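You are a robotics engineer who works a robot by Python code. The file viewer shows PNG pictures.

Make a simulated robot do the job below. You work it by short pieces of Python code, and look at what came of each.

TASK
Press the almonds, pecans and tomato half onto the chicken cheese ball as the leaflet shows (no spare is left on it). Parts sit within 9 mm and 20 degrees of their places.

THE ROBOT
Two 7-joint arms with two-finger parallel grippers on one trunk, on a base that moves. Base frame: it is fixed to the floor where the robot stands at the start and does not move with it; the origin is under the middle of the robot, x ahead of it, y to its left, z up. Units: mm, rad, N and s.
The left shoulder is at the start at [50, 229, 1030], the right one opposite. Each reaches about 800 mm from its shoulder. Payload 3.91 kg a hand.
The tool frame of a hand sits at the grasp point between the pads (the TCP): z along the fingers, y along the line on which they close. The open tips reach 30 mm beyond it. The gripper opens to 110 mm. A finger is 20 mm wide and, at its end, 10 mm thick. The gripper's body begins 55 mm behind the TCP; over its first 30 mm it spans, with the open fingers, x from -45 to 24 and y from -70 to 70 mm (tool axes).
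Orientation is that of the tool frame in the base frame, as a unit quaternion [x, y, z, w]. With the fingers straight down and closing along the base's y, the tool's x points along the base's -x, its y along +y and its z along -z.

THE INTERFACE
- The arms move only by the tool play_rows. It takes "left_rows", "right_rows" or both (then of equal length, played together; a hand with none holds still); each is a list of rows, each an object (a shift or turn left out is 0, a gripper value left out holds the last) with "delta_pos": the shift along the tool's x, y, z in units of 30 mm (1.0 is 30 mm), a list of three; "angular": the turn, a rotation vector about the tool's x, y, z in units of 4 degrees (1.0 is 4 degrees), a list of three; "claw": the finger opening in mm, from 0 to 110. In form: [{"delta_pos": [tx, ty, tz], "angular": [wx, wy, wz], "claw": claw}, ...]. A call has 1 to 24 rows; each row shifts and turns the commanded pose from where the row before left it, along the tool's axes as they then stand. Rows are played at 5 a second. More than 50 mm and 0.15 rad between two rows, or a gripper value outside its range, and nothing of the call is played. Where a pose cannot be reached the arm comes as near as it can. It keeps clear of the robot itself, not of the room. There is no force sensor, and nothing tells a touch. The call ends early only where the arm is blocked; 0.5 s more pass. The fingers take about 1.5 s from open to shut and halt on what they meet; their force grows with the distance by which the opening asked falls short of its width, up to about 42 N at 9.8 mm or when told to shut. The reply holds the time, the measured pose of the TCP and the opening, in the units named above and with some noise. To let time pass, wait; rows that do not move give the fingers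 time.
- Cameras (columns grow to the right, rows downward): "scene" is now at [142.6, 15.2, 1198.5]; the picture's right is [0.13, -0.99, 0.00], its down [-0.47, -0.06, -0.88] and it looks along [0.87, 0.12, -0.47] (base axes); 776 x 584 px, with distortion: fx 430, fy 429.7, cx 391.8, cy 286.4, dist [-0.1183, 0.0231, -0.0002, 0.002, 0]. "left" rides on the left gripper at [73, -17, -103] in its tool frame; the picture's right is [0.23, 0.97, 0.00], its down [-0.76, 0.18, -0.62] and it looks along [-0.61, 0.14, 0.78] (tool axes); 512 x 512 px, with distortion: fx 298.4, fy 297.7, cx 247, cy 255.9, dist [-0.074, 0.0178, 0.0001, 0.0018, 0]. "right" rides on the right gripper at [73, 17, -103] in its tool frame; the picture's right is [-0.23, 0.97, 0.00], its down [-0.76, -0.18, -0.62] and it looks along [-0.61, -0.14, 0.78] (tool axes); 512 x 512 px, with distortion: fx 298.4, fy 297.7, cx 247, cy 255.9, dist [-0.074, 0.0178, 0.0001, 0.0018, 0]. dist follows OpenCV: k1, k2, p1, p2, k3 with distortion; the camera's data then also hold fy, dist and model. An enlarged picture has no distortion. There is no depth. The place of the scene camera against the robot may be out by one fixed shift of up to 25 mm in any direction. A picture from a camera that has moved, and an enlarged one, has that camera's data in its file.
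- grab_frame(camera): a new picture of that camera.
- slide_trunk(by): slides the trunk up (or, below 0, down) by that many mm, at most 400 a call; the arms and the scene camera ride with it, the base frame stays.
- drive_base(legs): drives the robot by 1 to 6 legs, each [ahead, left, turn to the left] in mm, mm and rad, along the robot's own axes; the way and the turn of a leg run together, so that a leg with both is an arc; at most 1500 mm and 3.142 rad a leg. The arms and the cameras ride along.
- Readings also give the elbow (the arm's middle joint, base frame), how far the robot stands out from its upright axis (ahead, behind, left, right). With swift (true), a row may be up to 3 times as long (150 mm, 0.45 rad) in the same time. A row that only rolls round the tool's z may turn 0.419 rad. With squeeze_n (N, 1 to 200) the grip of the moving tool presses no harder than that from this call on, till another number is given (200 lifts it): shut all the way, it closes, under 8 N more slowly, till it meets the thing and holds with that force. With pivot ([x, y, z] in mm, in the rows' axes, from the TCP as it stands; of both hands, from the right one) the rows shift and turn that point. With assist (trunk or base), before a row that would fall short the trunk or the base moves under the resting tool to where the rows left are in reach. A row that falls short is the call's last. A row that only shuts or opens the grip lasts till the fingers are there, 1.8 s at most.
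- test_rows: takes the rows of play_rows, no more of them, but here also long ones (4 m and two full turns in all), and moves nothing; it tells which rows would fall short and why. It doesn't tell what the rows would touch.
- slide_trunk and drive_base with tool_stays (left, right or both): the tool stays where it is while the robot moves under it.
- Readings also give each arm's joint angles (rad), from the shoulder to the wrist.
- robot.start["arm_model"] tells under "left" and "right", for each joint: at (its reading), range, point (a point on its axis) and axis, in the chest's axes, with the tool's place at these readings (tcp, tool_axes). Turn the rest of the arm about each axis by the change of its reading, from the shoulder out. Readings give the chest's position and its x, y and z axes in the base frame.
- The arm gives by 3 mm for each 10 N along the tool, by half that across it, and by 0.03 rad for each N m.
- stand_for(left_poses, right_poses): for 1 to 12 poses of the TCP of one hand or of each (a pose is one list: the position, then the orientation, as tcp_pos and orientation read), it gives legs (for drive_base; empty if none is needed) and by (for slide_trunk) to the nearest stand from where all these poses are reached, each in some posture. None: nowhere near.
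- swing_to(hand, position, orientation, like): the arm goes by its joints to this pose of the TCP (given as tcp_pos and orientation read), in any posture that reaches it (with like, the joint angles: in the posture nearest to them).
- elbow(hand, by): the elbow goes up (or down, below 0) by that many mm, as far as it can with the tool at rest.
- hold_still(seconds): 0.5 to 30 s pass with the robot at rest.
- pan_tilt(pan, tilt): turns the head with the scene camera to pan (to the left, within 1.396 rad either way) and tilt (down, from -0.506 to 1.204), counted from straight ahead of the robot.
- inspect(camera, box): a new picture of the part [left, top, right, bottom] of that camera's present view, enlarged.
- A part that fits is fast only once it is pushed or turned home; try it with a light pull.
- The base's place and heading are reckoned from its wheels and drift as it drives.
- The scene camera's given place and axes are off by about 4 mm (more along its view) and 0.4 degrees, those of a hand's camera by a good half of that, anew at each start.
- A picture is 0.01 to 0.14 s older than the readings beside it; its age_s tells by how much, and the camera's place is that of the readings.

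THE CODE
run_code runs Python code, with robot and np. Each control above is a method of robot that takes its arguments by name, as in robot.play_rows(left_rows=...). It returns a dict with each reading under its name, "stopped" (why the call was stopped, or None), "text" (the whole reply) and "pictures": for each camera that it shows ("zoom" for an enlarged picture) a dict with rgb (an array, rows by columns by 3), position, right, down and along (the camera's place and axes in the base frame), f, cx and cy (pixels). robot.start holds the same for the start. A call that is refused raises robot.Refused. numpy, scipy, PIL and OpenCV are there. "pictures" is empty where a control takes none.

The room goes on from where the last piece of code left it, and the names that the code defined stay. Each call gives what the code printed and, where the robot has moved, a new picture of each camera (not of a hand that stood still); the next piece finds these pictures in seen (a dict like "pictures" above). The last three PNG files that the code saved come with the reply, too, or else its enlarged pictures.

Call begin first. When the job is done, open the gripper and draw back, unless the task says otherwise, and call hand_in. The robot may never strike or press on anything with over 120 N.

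Request:
begin()

```text
The code runs in /workdir/runs/start0.
time_s: 0.0
left_tcp_pos: [403.0, 213.6, 984.7]
left_orientation: [-0.001, 1.0, -0.001, 0.0]
left_opening: 110.2
left_joint angles: [1.717, 0.874, -1.269, 1.922, -1.328, 1.923, -2.035]
left_elbow: [258.3, 456.7, 1066.7]
right_tcp_pos: [493.0, -224.1, 1075.3]
right_orientation: [0.0, 1.0, 0.0, 0.0]
right_opening: 110.0
right_joint angles: [1.969, 0.649, -1.422, 1.354, -1.323, 2.011, -2.356]
right_elbow: [288.4, -401.5, 1133.1]
trunk travel left (down, up): [-250.0, 253.0]
robot x, y, heading: [3.8, 2.9, -0.001]
stands out: [540.0, 295.0, 522.0, 467.0]
chest position: [-0.6, 0.3, 1030.7]
chest axes: [[1.0, 0.0, 0.0], [0.0, 1.0, 0.0], [0.0, 0.0, 1.0]]
head pan, tilt: [0.133, 0.49]
at 0 s; pictures: scene, right, left
```

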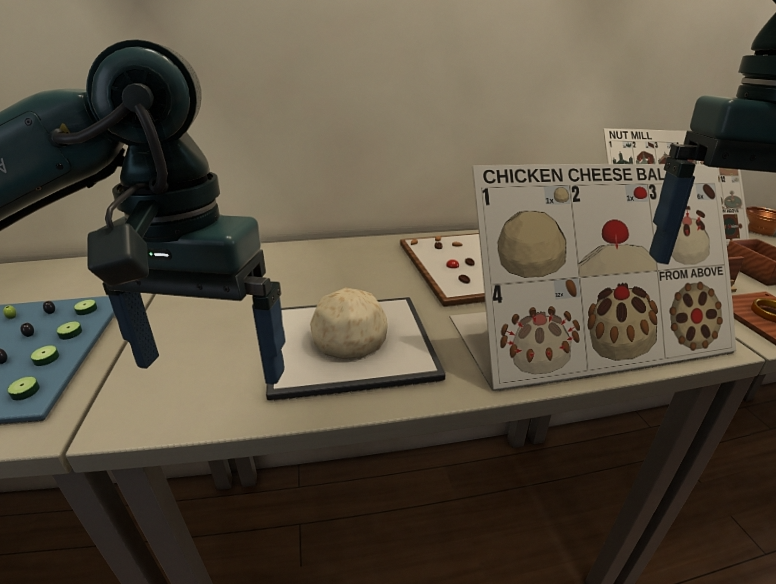

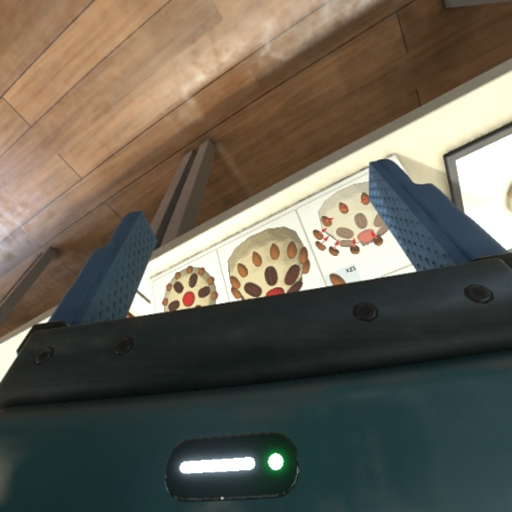

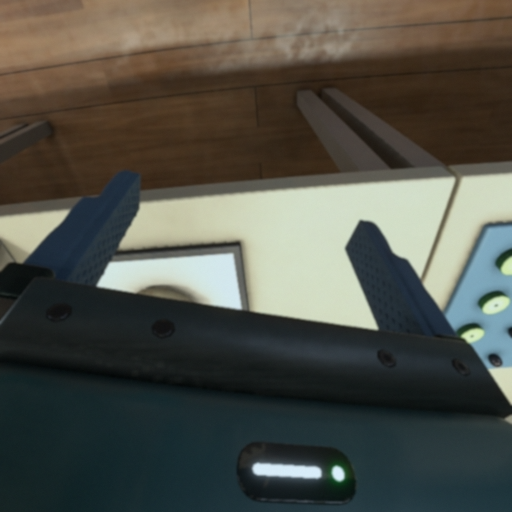

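```python
import time
from PIL import Image
def save(p,name):
    Image.fromarray(p['rgb'] if isinstance(p,dict) else p).save(name)
r=robot.inspect(camera='scene',box=[465,155,745,395]); save(r['pictures']['zoom'],'a.png')
print({k:v for k,v in r['pictures']['zoom'].items() if k!='rgb'}, r['pictures']['zoom']['rgb'].shape)
r=robot.inspect(camera='scene',box=[380,210,500,320]); save(r['pictures']['zoom'],'b.png')
r=robot.inspect(camera='scene',box=[260,260,460,410]); save(r['pictures']['zoom'],'c.png')
print(robot.start.keys())
print(robot.start['arm_model'])
print({k:v for k,v in robot.start['pictures']['scene'].items() if k!='rgb'})
```

```text
{'position': array([ 142.6,   15.2, 1198.5]), 'right': array([ 0.1325, -0.9912,  0.    ]), 'down': array([-0.467 , -0.0624, -0.8821]), 'along': array([ 0.8743,  0.1169, -0.4712]), 'f': 957.0, 'cx': -122.5, 'cy': 319.7, 'age_s': 0.034} (584, 776, 3)
dict_keys(['stopped', 'text', 'time_s', 'left_tcp_pos', 'left_orientation', 'left_opening', 'left_joint angles', 'left_elbow', 'right_tcp_pos', 'right_orientation', 'right_opening', 'right_joint angles', 'right_elbow', 'trunk travel left (down, up)', 'robot x, y, heading', 'stands out', 'chest position', 'chest axes', 'head pan, tilt', 'pictures', 'arm_model'])
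{'left': {'at': [1.71705, 0.87424, -1.26816, 1.92161, -1.3282, 1.92318, -2.03505], 'range': [[-1.15192, 2.96706], [-0.40143, 2.56563], [-2.56563, 2.56563], [0.03491, 2.51327], [-2.86234, 2.86234], [-2.00713, 2.00713], [-3.00197, 3.00197]], 'point': [[50.0, 164.6, 0.0], [50.0, 229.0, 0.0], [109.0, 300.3, 8.7], [260.4, 454.5, 37.0], [317.4, 384.2, 74.6], [403.4, 213.1, 145.0], [403.4, 213.1, 90.0]], 'axis': [[0.0, -1.0, 0.0], [-0.1457, 0.0, 0.9893], [-0.6347, -0.7671, -0.0935], [0.3653, -0.1912, -0.9111], [-0.4213, 0.8387, -0.3449], [0.8935, 0.449, 0.0003], [-0.0001, -0.0003, 1.0]], 'slides': [False, False, False, False, False, False, False], 'tcp': [403.4, 213.2, -45.0], 'tool_axes': [[-1.0, -0.0014, -0.0001], [-0.0014, 1.0, 0.0003], [0.0001, 0.0003, -1.0]]}, 'right': {'at': [1.96821, 0.64909, -1.42244, 1.35438, -1.32279, 2.00992, -2.35654], 'range': [[-1.15192, 2.96706], [-0.40143, 2.56563], [-2.56563, 2.56563], [0.03491, 2.51327], [-2.86234, 2.86234], [-2.00713, 2.00713], [-3.00197, 3.00197]], 'point': [[50.0, -164.6, 0.0], [50.0, -229.0, 0.0], [118.3, -285.2, 28.7], [287.6, -400.6, 102.9], [361.3, -354.4, 148.2], [491.9, -223.9, 234.9], [491.9, -223.9, 179.9]], 'axis': [[0.0, -1.0, 0.0], [0.387, 0.0, -0.9221], [0.7346, -0.6044, 0.3083], [-0.4651, -0.1177, 0.8774], [0.6403, 0.6397, 0.4252], [-0.7068, 0.7074, 0.0], [0.0, 0.0, -1.0]], 'slides': [False, False, False, False, False, False, False], 'tcp': [491.9, -223.9, 44.9], 'tool_axes': [[-1.0, 0.0001, 0.0], [0.0001, 1.0, 0.0], [0.0, 0.0, -1.0]]}}
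{'position': array([ 142.6,   15.2, 1198.5]), 'right': array([ 0.1325, -0.9912,  0.    ]), 'down': array([-0.467 , -0.0624, -0.8821]), 'along': array([ 0.8743,  0.1169, -0.4712]), 'f': 430.0, 'cx': 391.8, 'cy': 286.4, 'fy': 429.7, 'dist': array([-0.1183,  0.0231, -0.0002,  0.002 ,  0.    ]), 'model': 'radial', 'age_s': 0.034}
at 0 s; pictures: a.png, b.png, c.png
```

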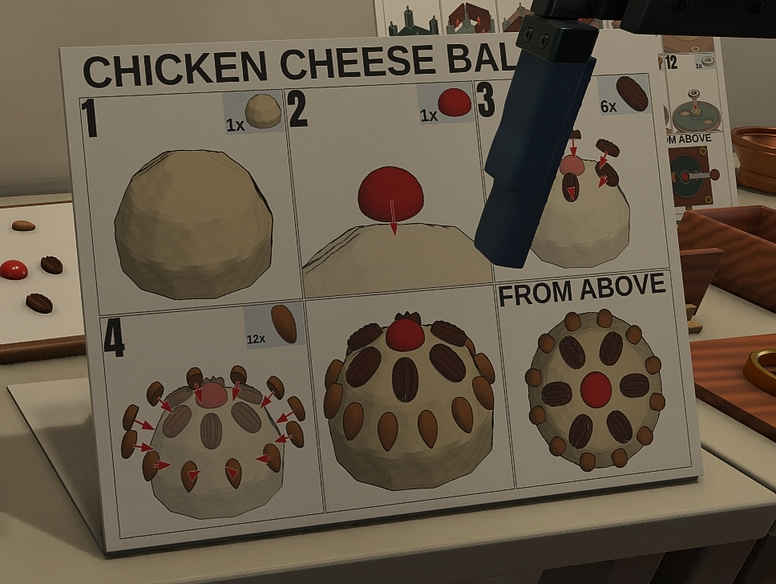

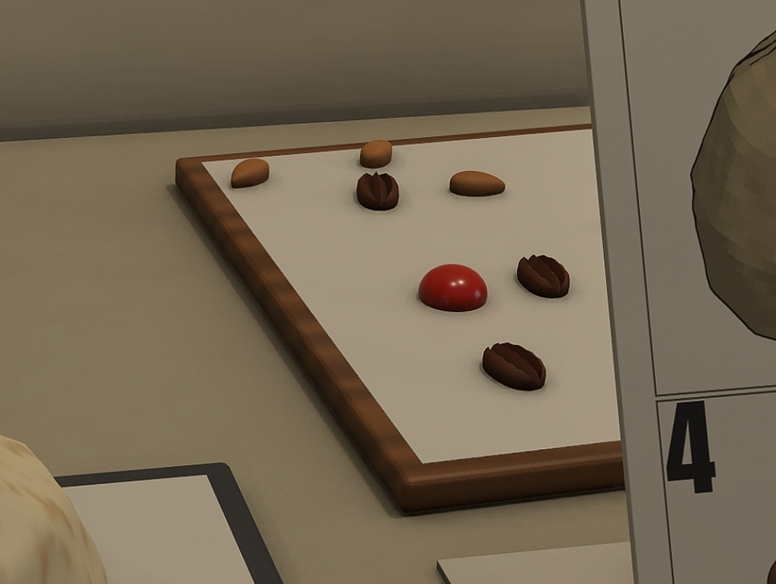

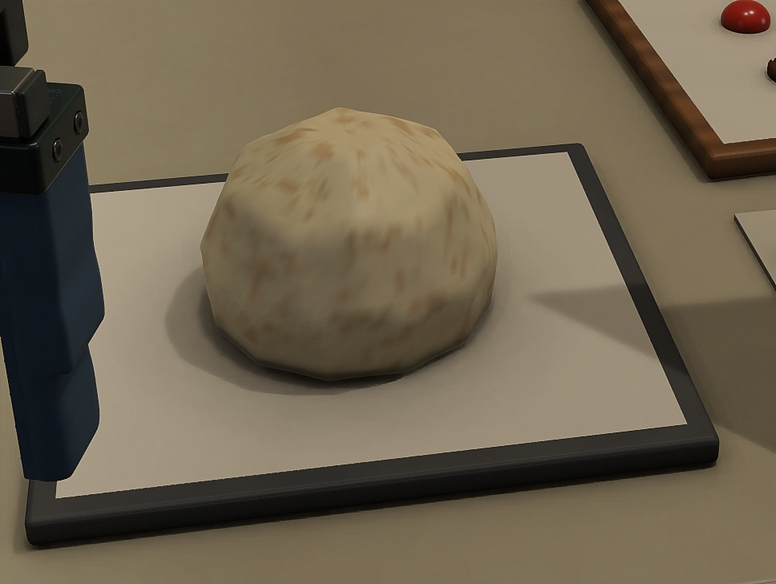

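```python
import cv2, pickle, os
from scipy.spatial.transform import Rotation as Rot
np.set_printoptions(precision=2,suppress=True,linewidth=160)
def ray(p,u,v):
    K=np.array([[p['f'],0,p['cx']],[0,p.get('fy',p['f']),p['cy']],[0,0,1.]])
    d=p.get('dist',None)
    if d is None: x,y=(u-p['cx'])/p['f'],(v-p['cy'])/p['f']
    else:
        x,y=cv2.undistortPointsIter(np.array([[[u,v]]],float),K,np.array(d,float),None,None,(3,50,1e-9))[0,0]
    r=x*np.array(p['right'])+y*np.array(p['down'])+np.array(p['along'])
    return np.array(p['position'],float), r/np.linalg.norm(r)
def proj(p,X):
    X=np.atleast_2d(X)-np.array(p['position'])
    c=np.stack([X@p['right'],X@p['down'],X@p['along']],1)
    K=np.array([[p['f'],0,p['cx']],[0,p.get('fy',p['f']),p['cy']],[0,0,1.]])
    d=p.get('dist',None)
    d=np.zeros(5) if d is None else np.array(d,float)
    return cv2.projectPoints(c,np.zeros(3),np.zeros(3),K,d)[0][:,0]
def onz(p,u,v,z):
    o,r=ray(p,u,v); return o+r*(z-o[2])/r[2]
def tri(obs):
    A=np.zeros((3,3));b=np.zeros(3);rs=[]
    for p,u,v in obs:
        o,r=ray(p,u,v);M=np.eye(3)-np.outer(r,r);A+=M;b+=M@o;rs.append((o,M))
    X=np.linalg.solve(A,b)
    return X,[float(np.linalg.norm(M@(X-o))) for o,M in rs]
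P0=robot.start['pictures']
r=robot.slide_trunk(by=200); print(r['text'])
```

```text
time_s: 3.1
left_tcp_pos: [403.7, 214.2, 1184.9]
left_orientation: [-0.001, 1.0, -0.001, 0.0]
left_opening: 110.2
left_joint angles: [1.721, 0.873, -1.269, 1.918, -1.325, 1.925, -2.035]
left_elbow: [260.3, 454.1, 1264.3]
right_tcp_pos: [492.2, -224.5, 1274.5]
right_orientation: [0.0, 1.0, 0.0, 0.0]
right_opening: 110.0
right_joint angles: [1.972, 0.648, -1.424, 1.351, -1.319, 2.011, -2.358]
right_elbow: [287.6, -399.0, 1333.0]
trunk travel left (down, up): [-450.0, 53.0]
robot x, y, heading: [3.8, 2.9, -0.001]
stands out: [540.0, 295.0, 522.0, 467.0]
chest position: [0.1, -0.6, 1229.2]
chest axes: [[1.0, 0.0, -0.0001], [0.0, 1.0, 0.0], [0.0001, 0.0, 1.0]]
head pan, tilt: [0.133, 0.49]
at 3 s; pictures: scene, right, left
```

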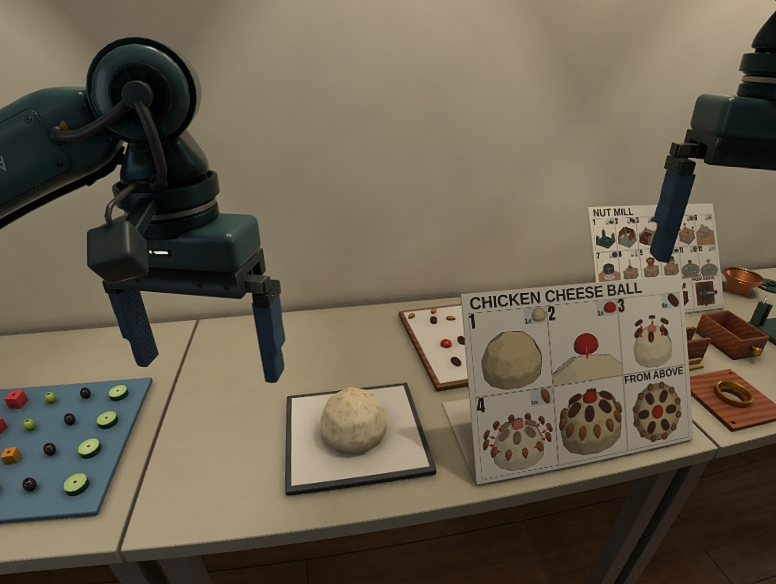

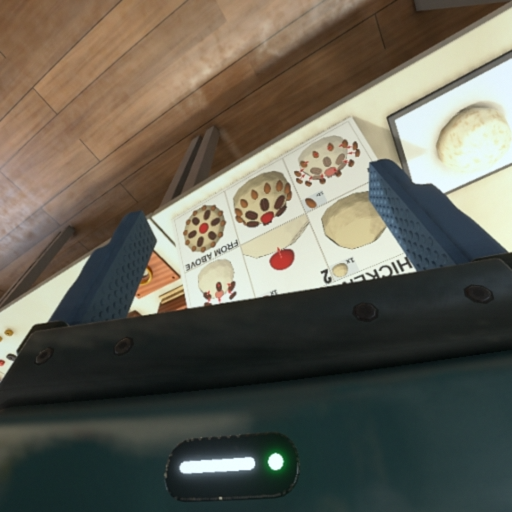

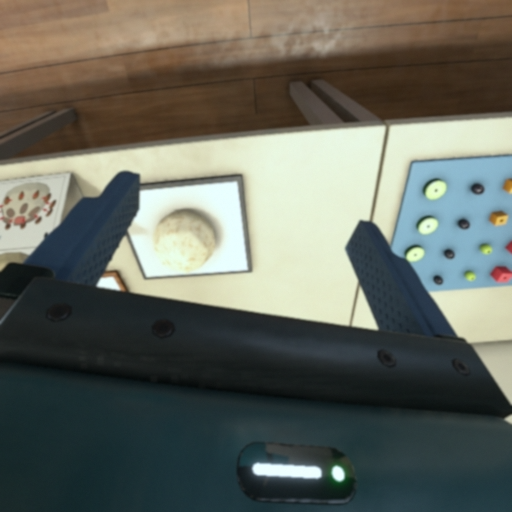

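```python
P1=dict(seen)
s0=P0['scene'];s1=P1['scene']
for n,a,b in [('tray FL',(266,397),(286,493)),('tray FR',(444,377),(436,472)),('tray BR',(410,298),(407,384)),('leaf TL',(473,166),(461,294)),('leaf BL',(493,390),(477,485)),('leaf BR',(735,351),(692,439)),('board BL',(401,239),(399,312)),('board FL',(443,303),(437,388)),('tomato',(453,264),(446,343)),('table front joint',(66,457),(121,551)),('ball top',(348,289),(351,388))]:
    print(n,*tri([(s0,*a),(s1,*b)]))
r=robot.inspect(camera='scene',box=[610,285,710,375]); save(r['pictures']['zoom'],'a.png')
r=robot.inspect(camera='scene',box=[610,365,710,455]); save(r['pictures']['zoom'],'b.png')
r=robot.inspect(camera='scene',box=[470,370,640,490]); save(r['pictures']['zoom'],'c.png')
```

```text
tray FL [529.18 230.85 816.85] [0.3288862564870362, 0.3288862564871451]
tray FR [601.62   5.26 816.58] [0.12268955343967096, 0.12268955343967222]
tray BR [801.95  71.86 822.14] [0.9591129418210564, 0.9591129418210509]
leaf TL [ 734.31  -15.18 1071.89] [0.9978957241813238, 0.9978957241813059]
leaf BL [586.74 -59.98 813.4 ] [0.18278567763282916, 0.18278567763288778]
leaf BR [ 720.13 -456.39  809.65] [0.30652584397867266, 0.30652584397877913]
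board BL [1065.26  118.66  827.13] [1.537082419845499, 1.537082419845373]
board FL [808.47  12.59 812.64] [0.19178605270592863, 0.1917860527059301]
tomato [948.97  -2.2  824.94] [1.203713826307223, 1.203713826307224]
table front joint [400.43 439.14 803.06] [0.78181934833638, 0.7818193483364497]
ball top [705.82 160.58 885.41] [2.4085676054435115, 2.4085676054435967]
at 3 s; pictures: a.png, b.png, c.png
```

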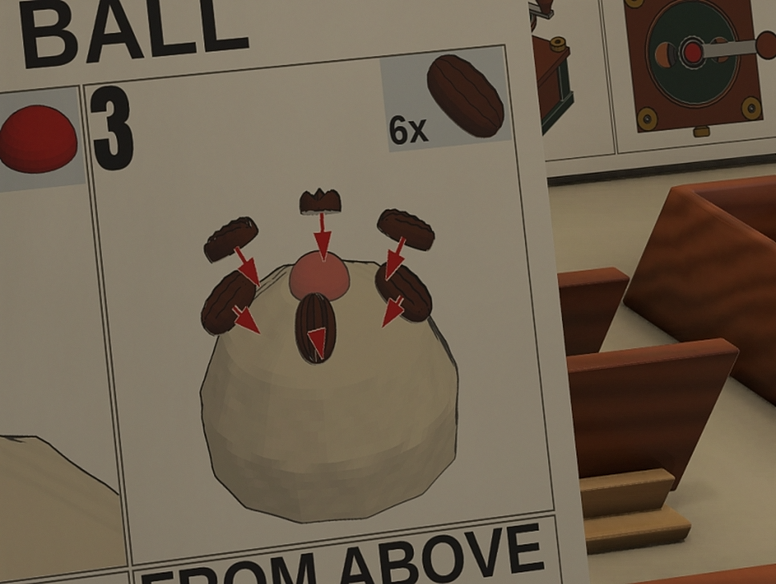

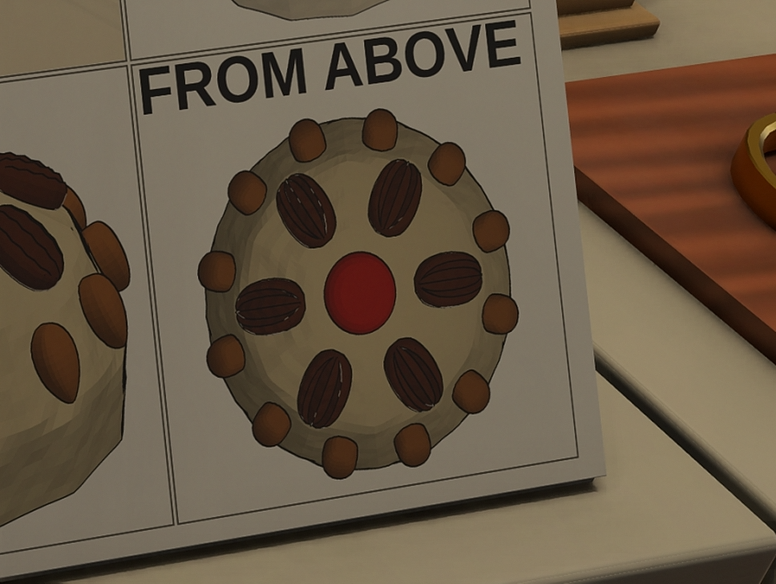

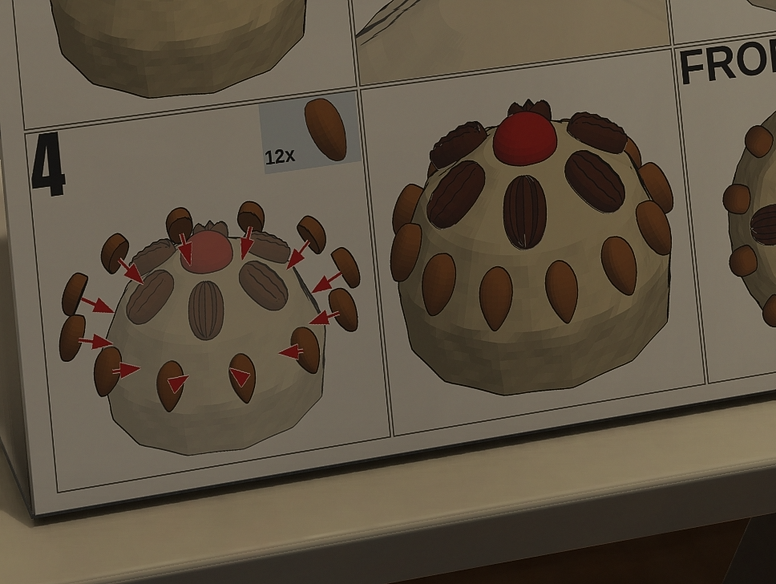

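```python
r=robot.pan_tilt(pan=-0.25,tilt=0.65)
s=robot.grab_frame(camera='scene')['pictures']['scene']; save(s,'a.png')
C=np.array([[734.31,-15.18,1071.89],[586.74,-59.98,813.4],[720.13,-456.39,809.65]])
C=np.vstack([C,C[0]+C[2]-C[1]])
print(proj(s,C))
```

```text
[[287.92 217.68]
 [343.93 396.79]
 [523.73 309.27]
 [490.55 164.82]]
at 4 s; pictures: scene, a.png
```

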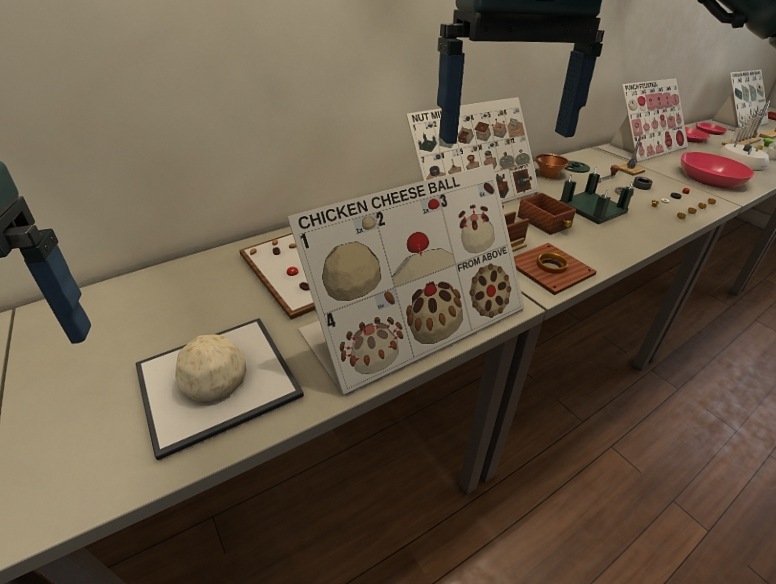

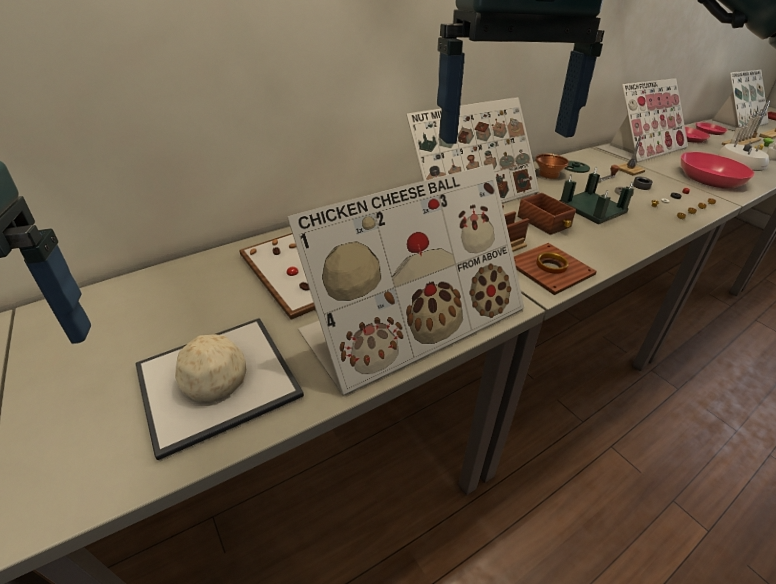

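```python
P2=dict(seen)
r=robot.pan_tilt(pan=1.0,tilt=0.7)
s=robot.grab_frame(camera='scene')['pictures']['scene']; save(s,'a.png')
r=robot.pan_tilt(pan=0.3,tilt=1.2)
s=robot.grab_frame(camera='scene')['pictures']['scene']; save(s,'b.png'); sdown=s
r=robot.pan_tilt(pan=-1.2,tilt=0.8)
s=robot.grab_frame(camera='scene')['pictures']['scene']; save(s,'c.png')
r=robot.pan_tilt(pan=0.1,tilt=0.65)
```

```text
at 12 s; pictures: scene, a.png, b.png, c.png
```

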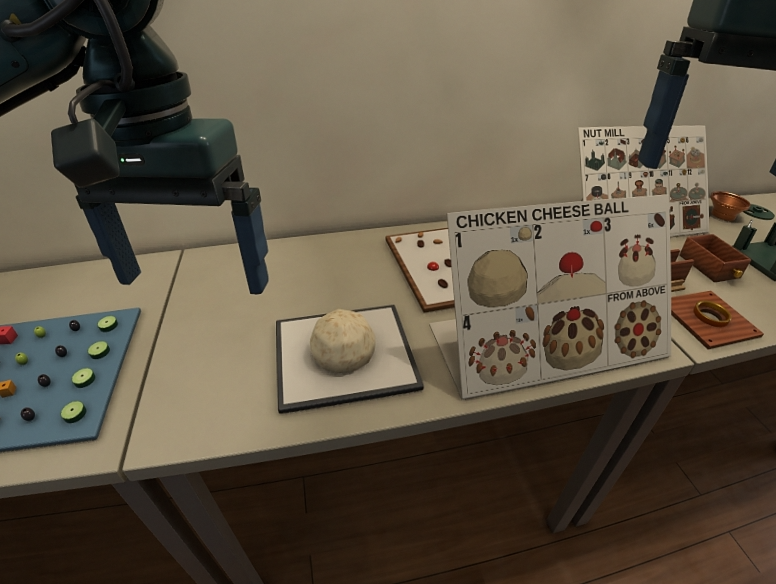

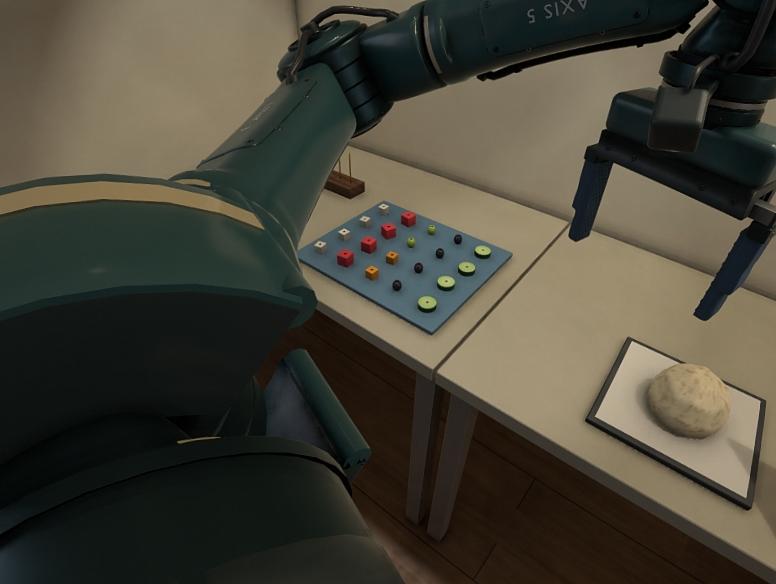

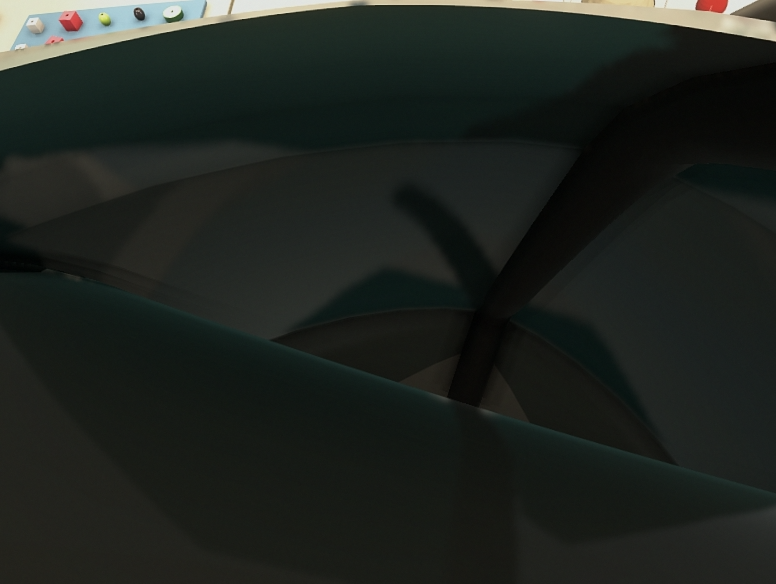

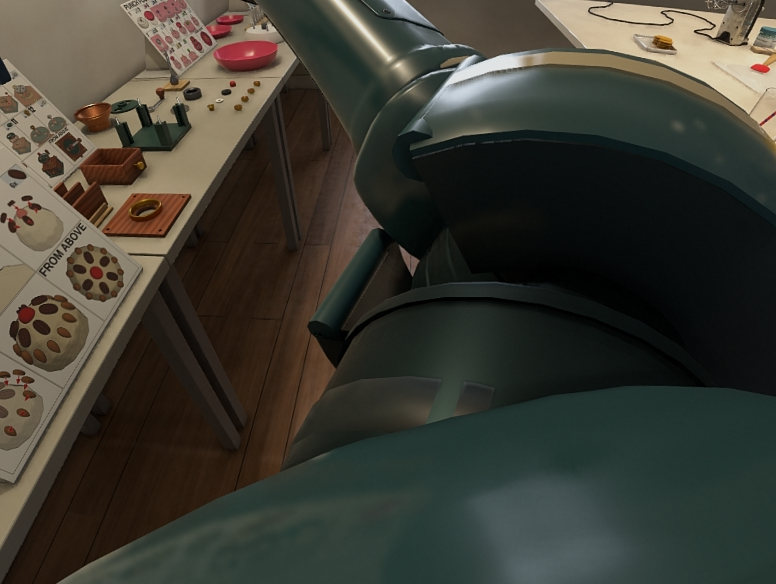

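```python
r=robot.pan_tilt(pan=-0.45,tilt=0.62)
s=robot.grab_frame(camera='scene')['pictures']['scene']
# leaflet plane
def rectify(p,O,ex,ey,x0,x1,y0,y1,k):
    xs=np.arange(x0,x1,1/k);ys=np.arange(y0,y1,1/k)
    X,Y=np.meshgrid(xs,ys)
    P=O+X[...,None]*ex+Y[...,None]*ey
    uv=proj(p,P.reshape(-1,3)).reshape(X.shape+(2,)).astype(np.float32)
    return cv2.remap(p['rgb'],uv[...,0],uv[...,1],cv2.INTER_CUBIC)
z=robot.inspect(camera='scene',box=[340,160,680,420])['pictures']['zoom']; save(z,'a.png'); zl=z
print(proj(z,C))
```

```text
[[-311.9   201.68]
 [-133.86  581.61]
 [ 230.18  337.52]
 [ 126.74   48.21]]
at 13 s; pictures: scene, a.png
```

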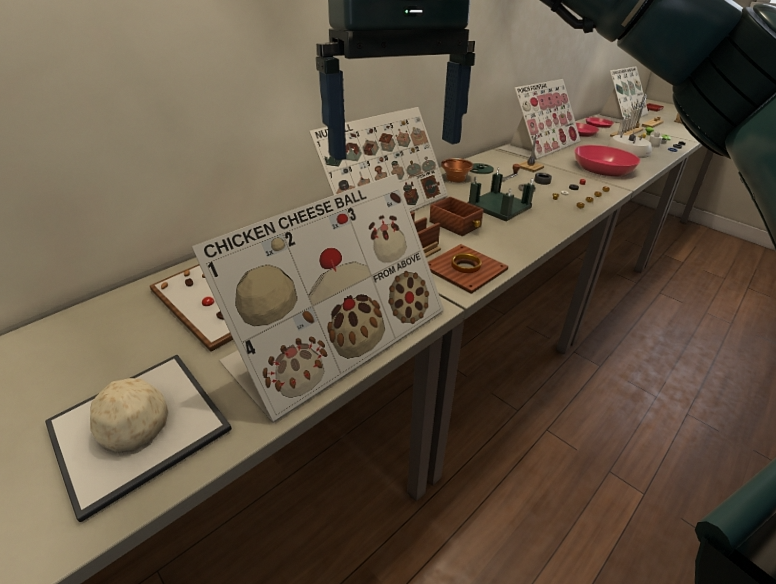

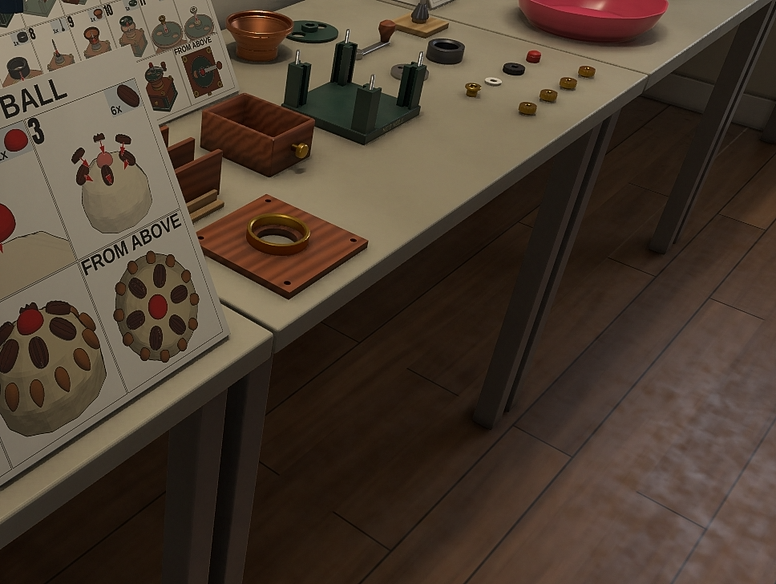

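```python
AM=robot.start['arm_model']
ST=dict(robot.start)
def upd(r):
    for k,v in r.items():
        if k not in('pictures',): ST[k]=v
    return r
def pose(h): return np.array(ST[h+'_tcp_pos'],float), Rot.from_quat(ST[h+'_orientation']).as_matrix()
def fk(h,q,full=False):
    m=AM[h];R=np.eye(3);t=np.zeros(3);pts=[];axs=[]
    for i in range(7):
        p=np.array(m['point'][i]);a=np.array(m['axis'][i]);a=a/np.linalg.norm(a)
        pts.append(R@p+t);axs.append(R@a)
        Ri=Rot.from_rotvec(a*(q[i]-m['at'][i])).as_matrix()
        t=t+R@(p-Ri@p);R=R@Ri
    P=R@np.array(m['tcp'])+t;RR=R@np.array(m['tool_axes']).T
    return (P,RR,np.array(pts),np.array(axs)) if full else (P,RR)
r=upd(robot.drive_base(legs=[[0,0,0.319]])); print(r['text'])
r=upd(robot.pan_tilt(pan=-0.35,tilt=0.65))
for h in('left','right'):
    P,R=fk(h,ST[h+'_joint angles']);A=np.array(ST['chest axes']).T
    print(A@P+ST['chest position'],pose(h)[0])
```

```text
time_s: 14.4
left_tcp_pos: [316.5, 328.8, 1184.6]
left_orientation: [-0.162, 0.987, 0.0, 0.0]
left_opening: 110.2
left_joint angles: [1.723, 0.873, -1.269, 1.918, -1.325, 1.925, -2.035]
left_elbow: [103.2, 510.9, 1267.8]
right_tcp_pos: [537.5, -57.3, 1274.2]
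right_orientation: [-0.16, 0.987, 0.001, 0.0]
right_opening: 110.0
right_joint angles: [1.974, 0.646, -1.424, 1.349, -1.319, 2.012, -2.358]
right_elbow: [397.3, -284.6, 1331.9]
trunk travel left (down, up): [-448.0, 55.0]
robot x, y, heading: [-1.5, 2.3, 0.323]
stands out: [540.0, 295.0, 521.0, 467.0]
chest position: [0.2, -1.1, 1229.3]
chest axes: [[0.9484, 0.3172, 0.0], [-0.3172, 0.9484, 0.0005], [0.0002, -0.0004, 1.0]]
head pan, tilt: [-0.45, 0.618]
[ 314.76  330.11 1186.39] [ 315.5  329.7 1186.2]
[ 537.22  -56.19 1276.64] [ 537.2  -55.7 1275. ]
at 15 s; pictures: scene, right, left
```

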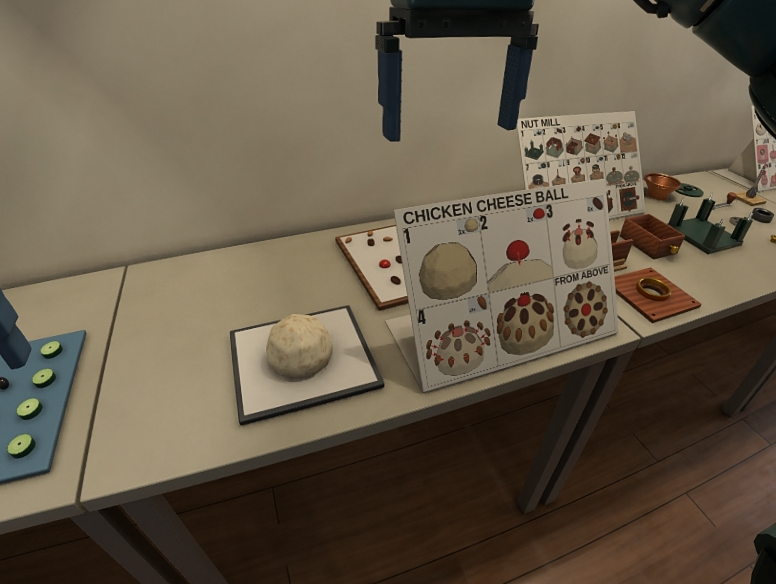

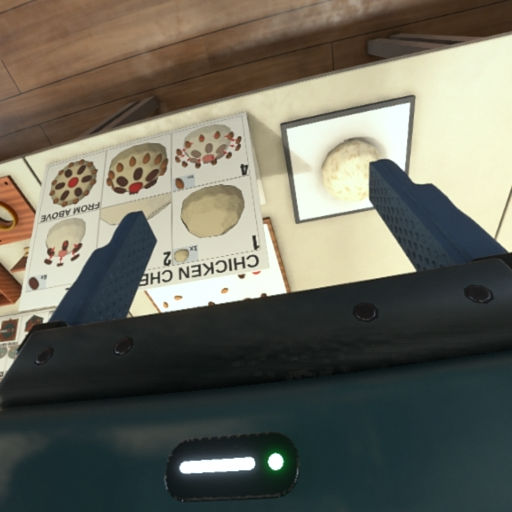

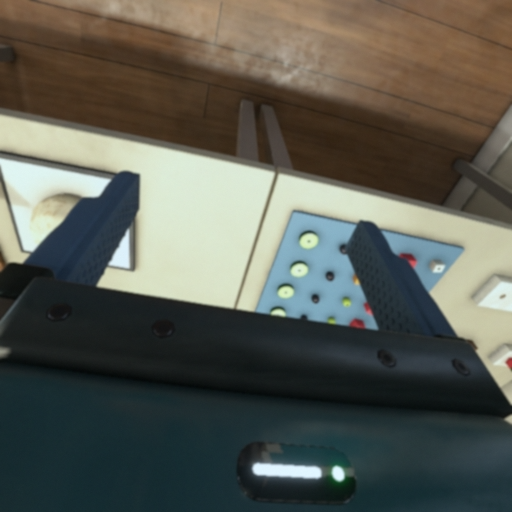

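```python
TH=0.319
W=Rot.from_euler('z',-TH).as_matrix()   # base -> table frame
def tp(p):
    q=dict(p)
    for k in('position','right','down','along'): q[k]=W@np.array(p[k],float)
    return q
def pose(h): return W@np.array(ST[h+'_tcp_pos'],float), W@Rot.from_quat(ST[h+'_orientation']).as_matrix()
def chest(): return W@np.array(ST['chest position']), W@np.array(ST['chest axes']).T
def grab(c): return tp(robot.grab_frame(camera=c)['pictures'][c])
def zoom(c,box): return tp(robot.inspect(camera=c,box=[int(round(b)) for b in box])['pictures']['zoom'])
def zoomat(c,X,k=6,p=None):
    p=p or grab(c); u,v=proj(p,X)[0]; H,Wd=p['rgb'].shape[:2]
    w,h=Wd/k,H/k
    l=min(max(u-w/2,0),Wd-w);t=min(max(v-h/2,0),H-h)
    return zoom(c,[l,t,l+w,t+h])
CL=(W@C.T).T; print(CL)
s=grab('scene')
O=CL[0];ex=(CL[2]-CL[1]);ex/=np.linalg.norm(ex);ey=CL[1]-CL[0];ey-=ex*(ey@ex);ey/=np.linalg.norm(ey)
pan={}
for n,(a,b) in {'1':(75,100),'2':(210,100),'3':(345,100),'4':(75,225),'5':(210,225),'6':(345,225)}.items():
    z=zoomat('scene',O+a*ex+b*ey,k=5.5,p=s)
    pan[n]=(z,rectify(z,O,ex,ey,a-75,a+75,b-75,b+75,6))
save(pan['6'][1],'a.png');save(pan['5'][1],'b.png');save(pan['1'][1],'c.png')
```

```text
[[ 692.5  -244.71 1071.89]
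 [ 538.33 -240.97  813.4 ]
 [ 540.67 -659.21  809.65]
 [ 694.84 -662.95 1068.14]]
at 15 s; pictures: a.png, b.png, c.png
```

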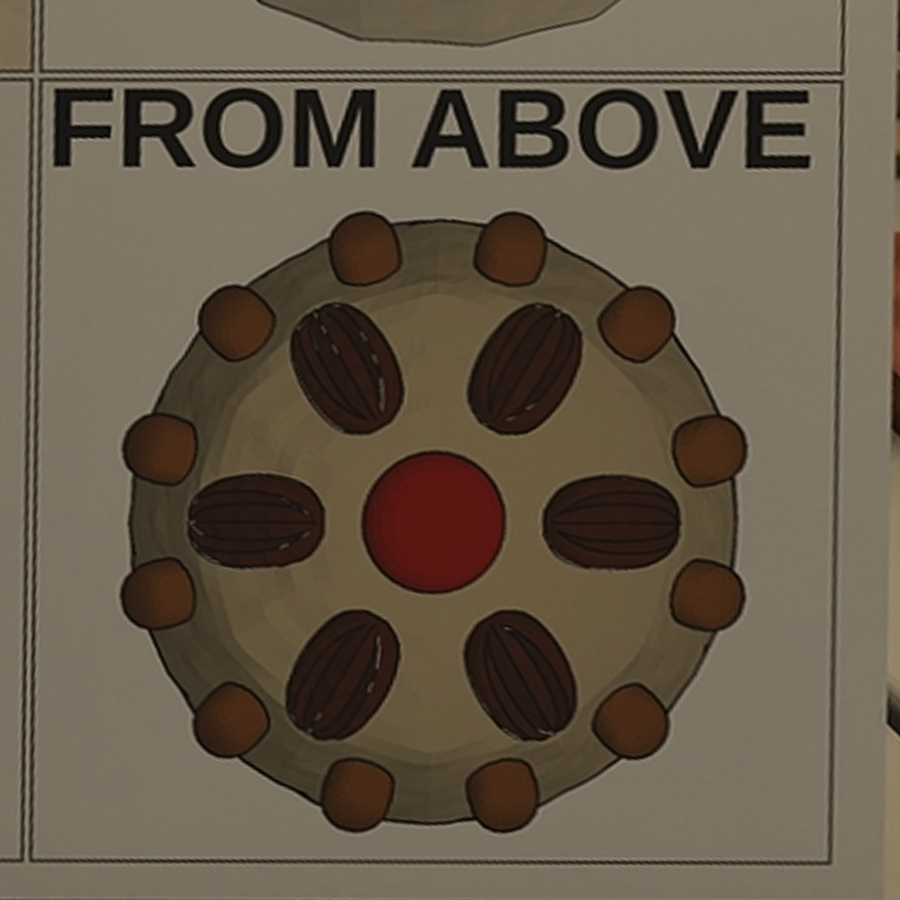

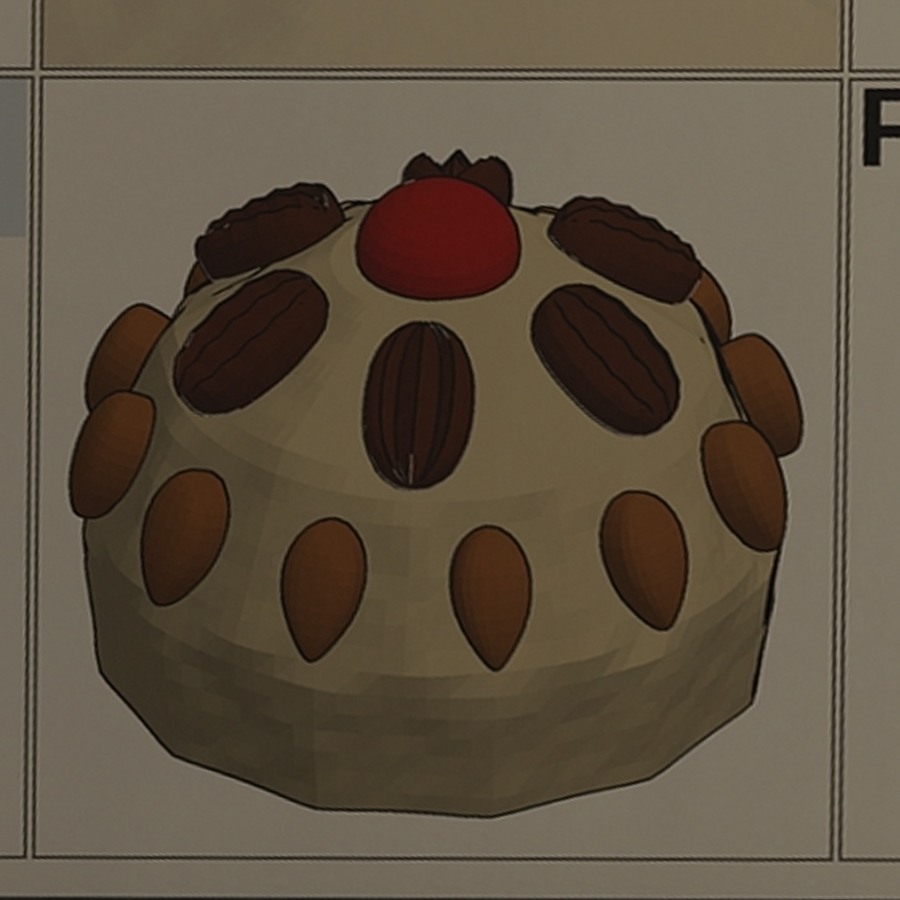

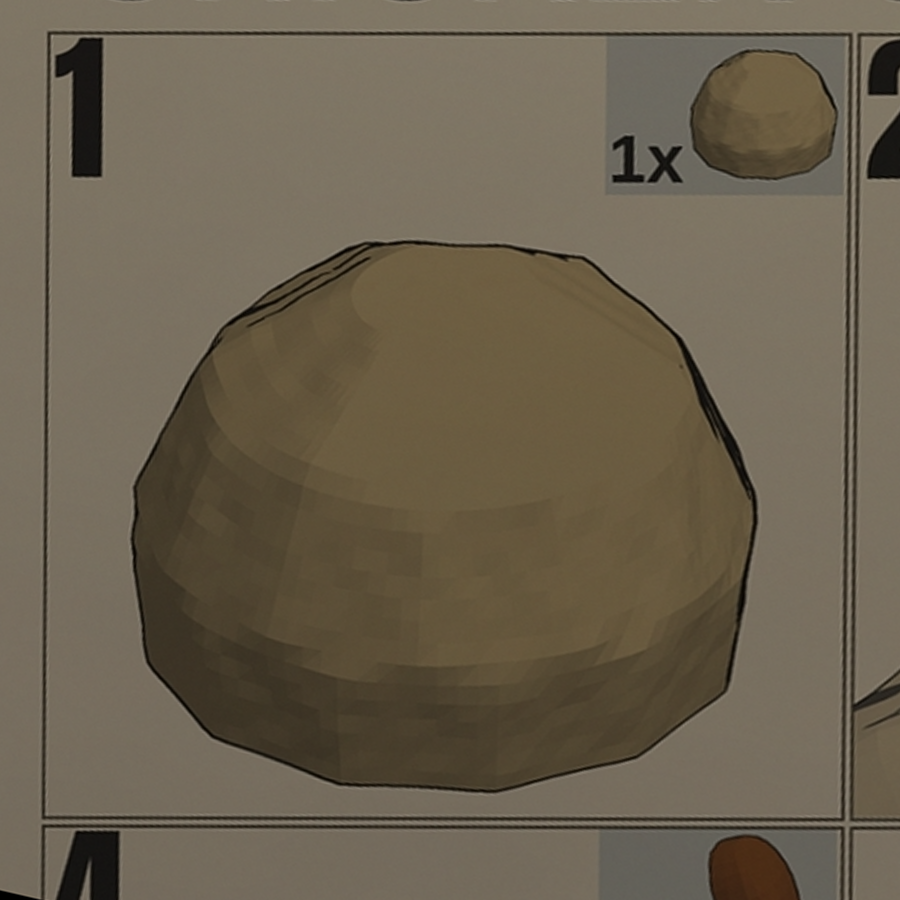

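```python
pickle.dump(pan,open('pan.pkl','wb'))
r=robot.grab_frame(camera='right'); print(r.keys()); print(r['text'])
for i in range(4):
    r=robot.grab_frame(camera='right'); print(r['pictures']['right']['position'],r['pictures']['right']['along'])
for i in range(4):
    r=upd(robot.hold_still(seconds=0.5)); print(r['right_tcp_pos'],r['right_orientation'],r['right_joint angles'],r['robot x, y, heading'])
save(pan['3'][1],'a.png');save(pan['4'][1],'b.png');save(pan['2'][1],'c.png')
```

```text
dict_keys(['stopped', 'text', 'taken', 'pictures'])
taken
[ 462.6  -63.7 1378.7] [ 0.62  0.06 -0.78]
[ 462.6  -63.7 1378.7] [ 0.62  0.06 -0.78]
[ 462.6  -63.7 1378.7] [ 0.62  0.06 -0.78]
[ 462.6  -63.7 1378.7] [ 0.62  0.06 -0.78]
[537.2, -55.7, 1275.0] [-0.16, 0.987, 0.001, 0.0] [1.974, 0.646, -1.424, 1.349, -1.319, 2.012, -2.358] [-1.5, 2.3, 0.323]
[537.2, -55.7, 1275.0] [-0.16, 0.987, 0.001, 0.0] [1.974, 0.646, -1.424, 1.349, -1.319, 2.012, -2.358] [-1.5, 2.3, 0.323]
[537.2, -55.7, 1275.0] [-0.16, 0.987, 0.001, 0.0] [1.974, 0.646, -1.424, 1.349, -1.319, 2.012, -2.358] [-1.5, 2.3, 0.323]
[537.2, -55.7, 1275.0] [-0.16, 0.987, 0.001, 0.0] [1.974, 0.646, -1.424, 1.349, -1.319, 2.012, -2.358] [-1.5, 2.3, 0.323]
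at 18 s; pictures: scene, a.png, b.png, c.png
```

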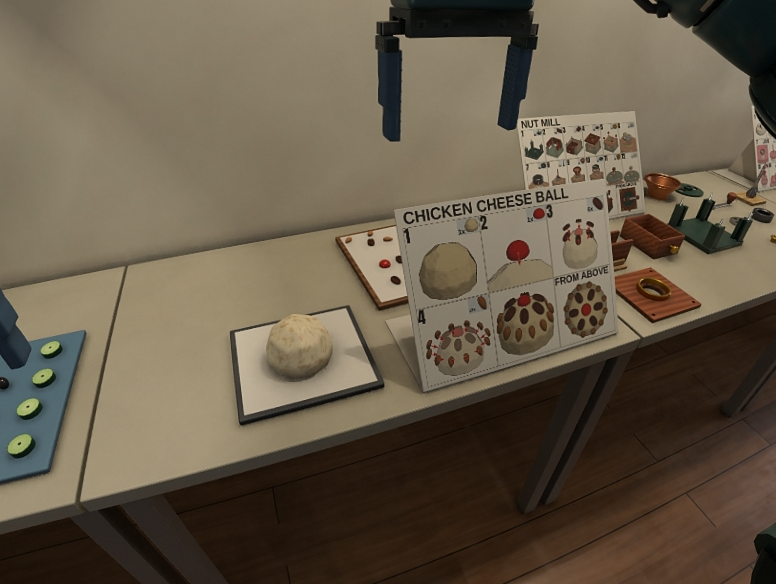

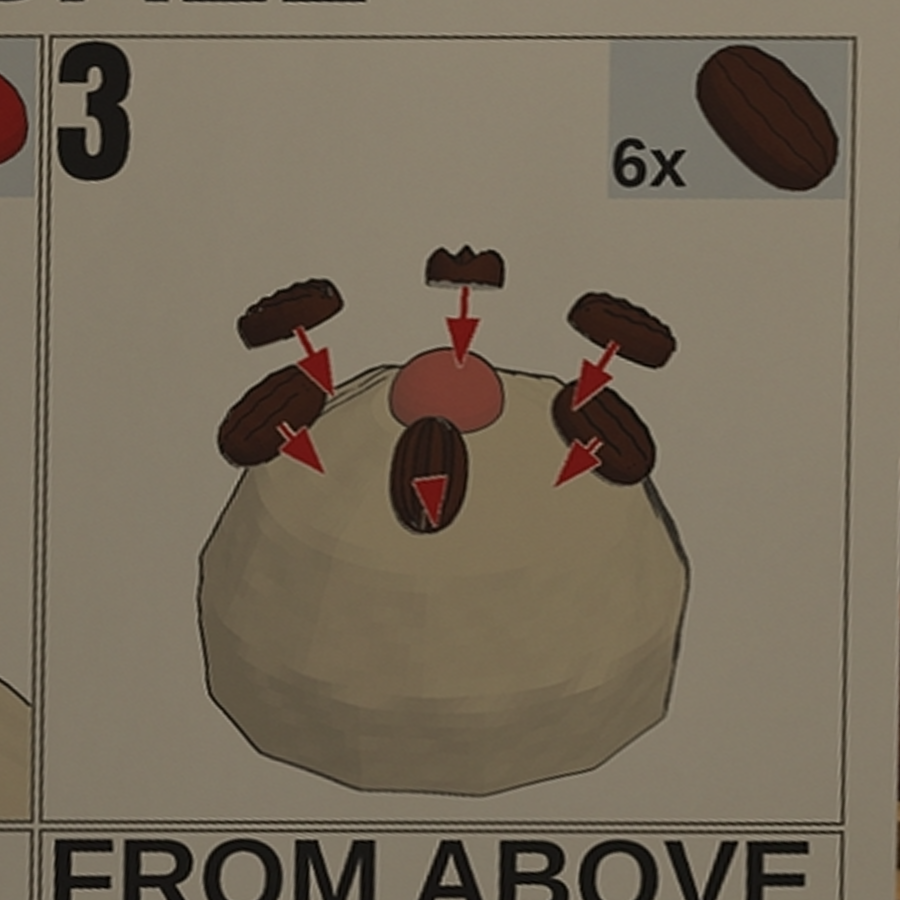

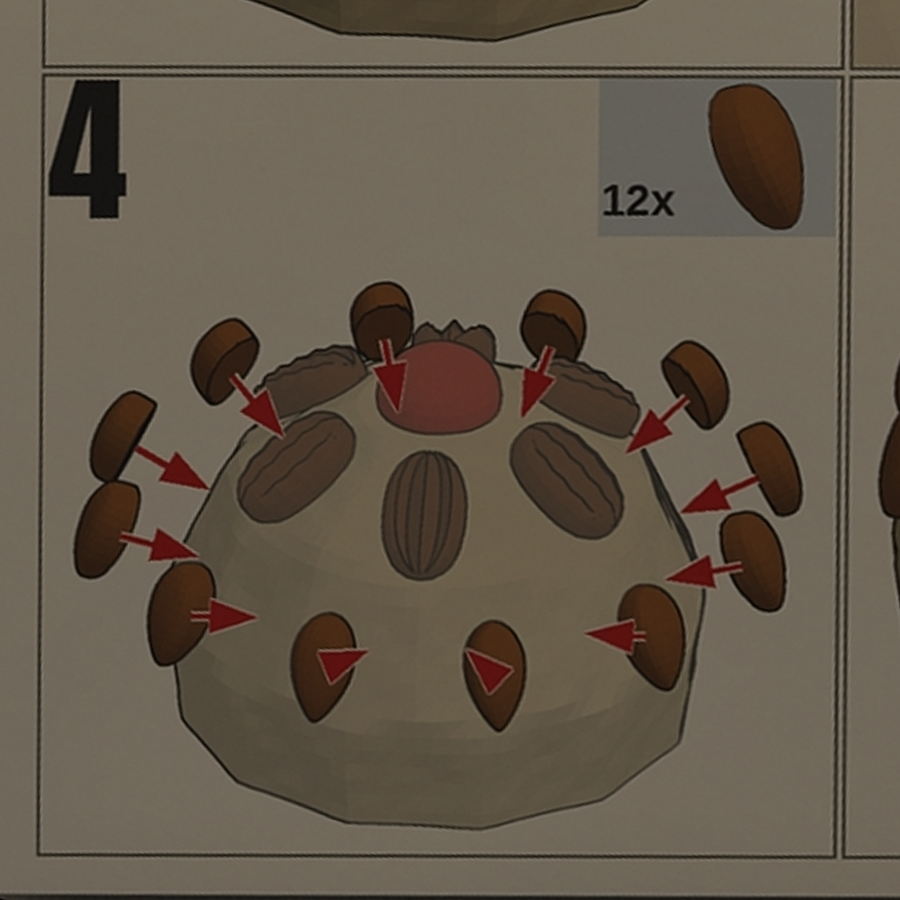

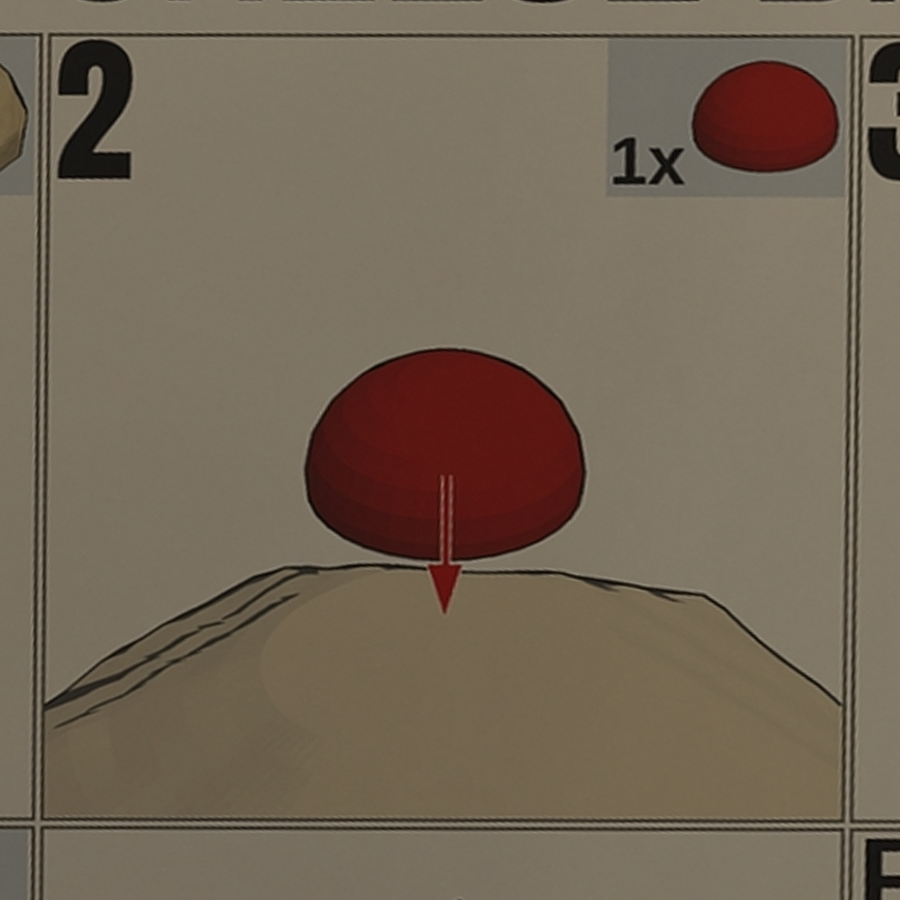

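```python
def rows_for(P0_,R0_,way,claw=None,step=40,astep=0.13):
    rows=[];Pc,Rc=P0_.copy(),R0_.copy()
    for P,R in way:
        P=np.array(P,float);rv=Rot.from_matrix(Rc.T@R).as_rotvec()
        n=int(max(1,np.ceil(np.linalg.norm(P-Pc)/step),np.ceil(np.linalg.norm(rv)/astep)))
        dP=(P-Pc)/n;dR=Rot.from_rotvec(rv/n).as_matrix()
        for i in range(n):
            row={'delta_pos':[float(x) for x in Rc.T@dP/30],'angular':[float(x) for x in np.degrees(rv/n)/4]}
            if claw is not None: row['claw']=float(claw)
            rows.append(row);Pc=Pc+dP;Rc=Rc@dR
    return rows
def play(h,rows,**kw):
    for i in range(0,len(rows),24):
        r=upd(robot.play_rows(**{h+'_rows':rows[i:i+24]},**kw))
        if r['stopped']: print('STOPPED',r['stopped']); return r
    return r
def perr(h,P,R):
    p,r=pose(h); return p-P, np.degrees(Rot.from_matrix(r@R.T).as_rotvec())
def move(h,P,R=None,claw=None,step=40,astep=0.13,via=[],quiet=False,**kw):
    p,r0=pose(h);R=r0 if R is None else R;P=np.array(P,float)
    r=play(h,rows_for(p,r0,list(via)+[(P,R)],claw,step,astep),**kw)
    if not quiet: print(h,'err',*perr(h,P,R),'q',ST[h+'_joint angles'],'open',ST[h+'_opening'])
    return r
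def Rz(d): return Rot.from_euler('z',d,degrees=True).as_matrix()
def Ry(d): return Rot.from_euler('y',d,degrees=True).as_matrix()
def Rx(d): return Rot.from_euler('x',d,degrees=True).as_matrix()
RD=np.diag([-1.,1,-1])
def Rtool(yaw,tilt): # tilt>0: fingers point toward the yaw heading (away from camera side)
    return Rz(yaw)@Ry(-tilt)@RD
p,R=pose('left');print(p,R)
for s_ in(1,-1):
    t=robot.test_rows(left_rows=rows_for(p,R,[(p,Rtool(s_*85,0)),(p,Rtool(s_*170,0))],astep=0.14));print(s_,t['text'])
print(t.keys())
```

```text
[ 402.98  214.12 1186.1 ] [[-1.   -0.01  0.  ]
 [-0.01  1.    0.  ]
 [ 0.    0.   -1.  ]]
1 every row is in reach
-1 left hand would fall short: row 8, 9, 10, 11, 12, 13, 14, 15, 16, 17, 18, 19, 20, 21, 22 (row 8: joint 6, 7 at its end (1 is at the shoulder); short by 1.0 mm and 0.087 rad; another posture of the arm reaches the last pose; with assist the robot looks for a place from which the rows are in reach)
dict_keys(['stopped', 'text', 'left hand would fall short', 'pictures'])
at 18 s; pictures: scene
```

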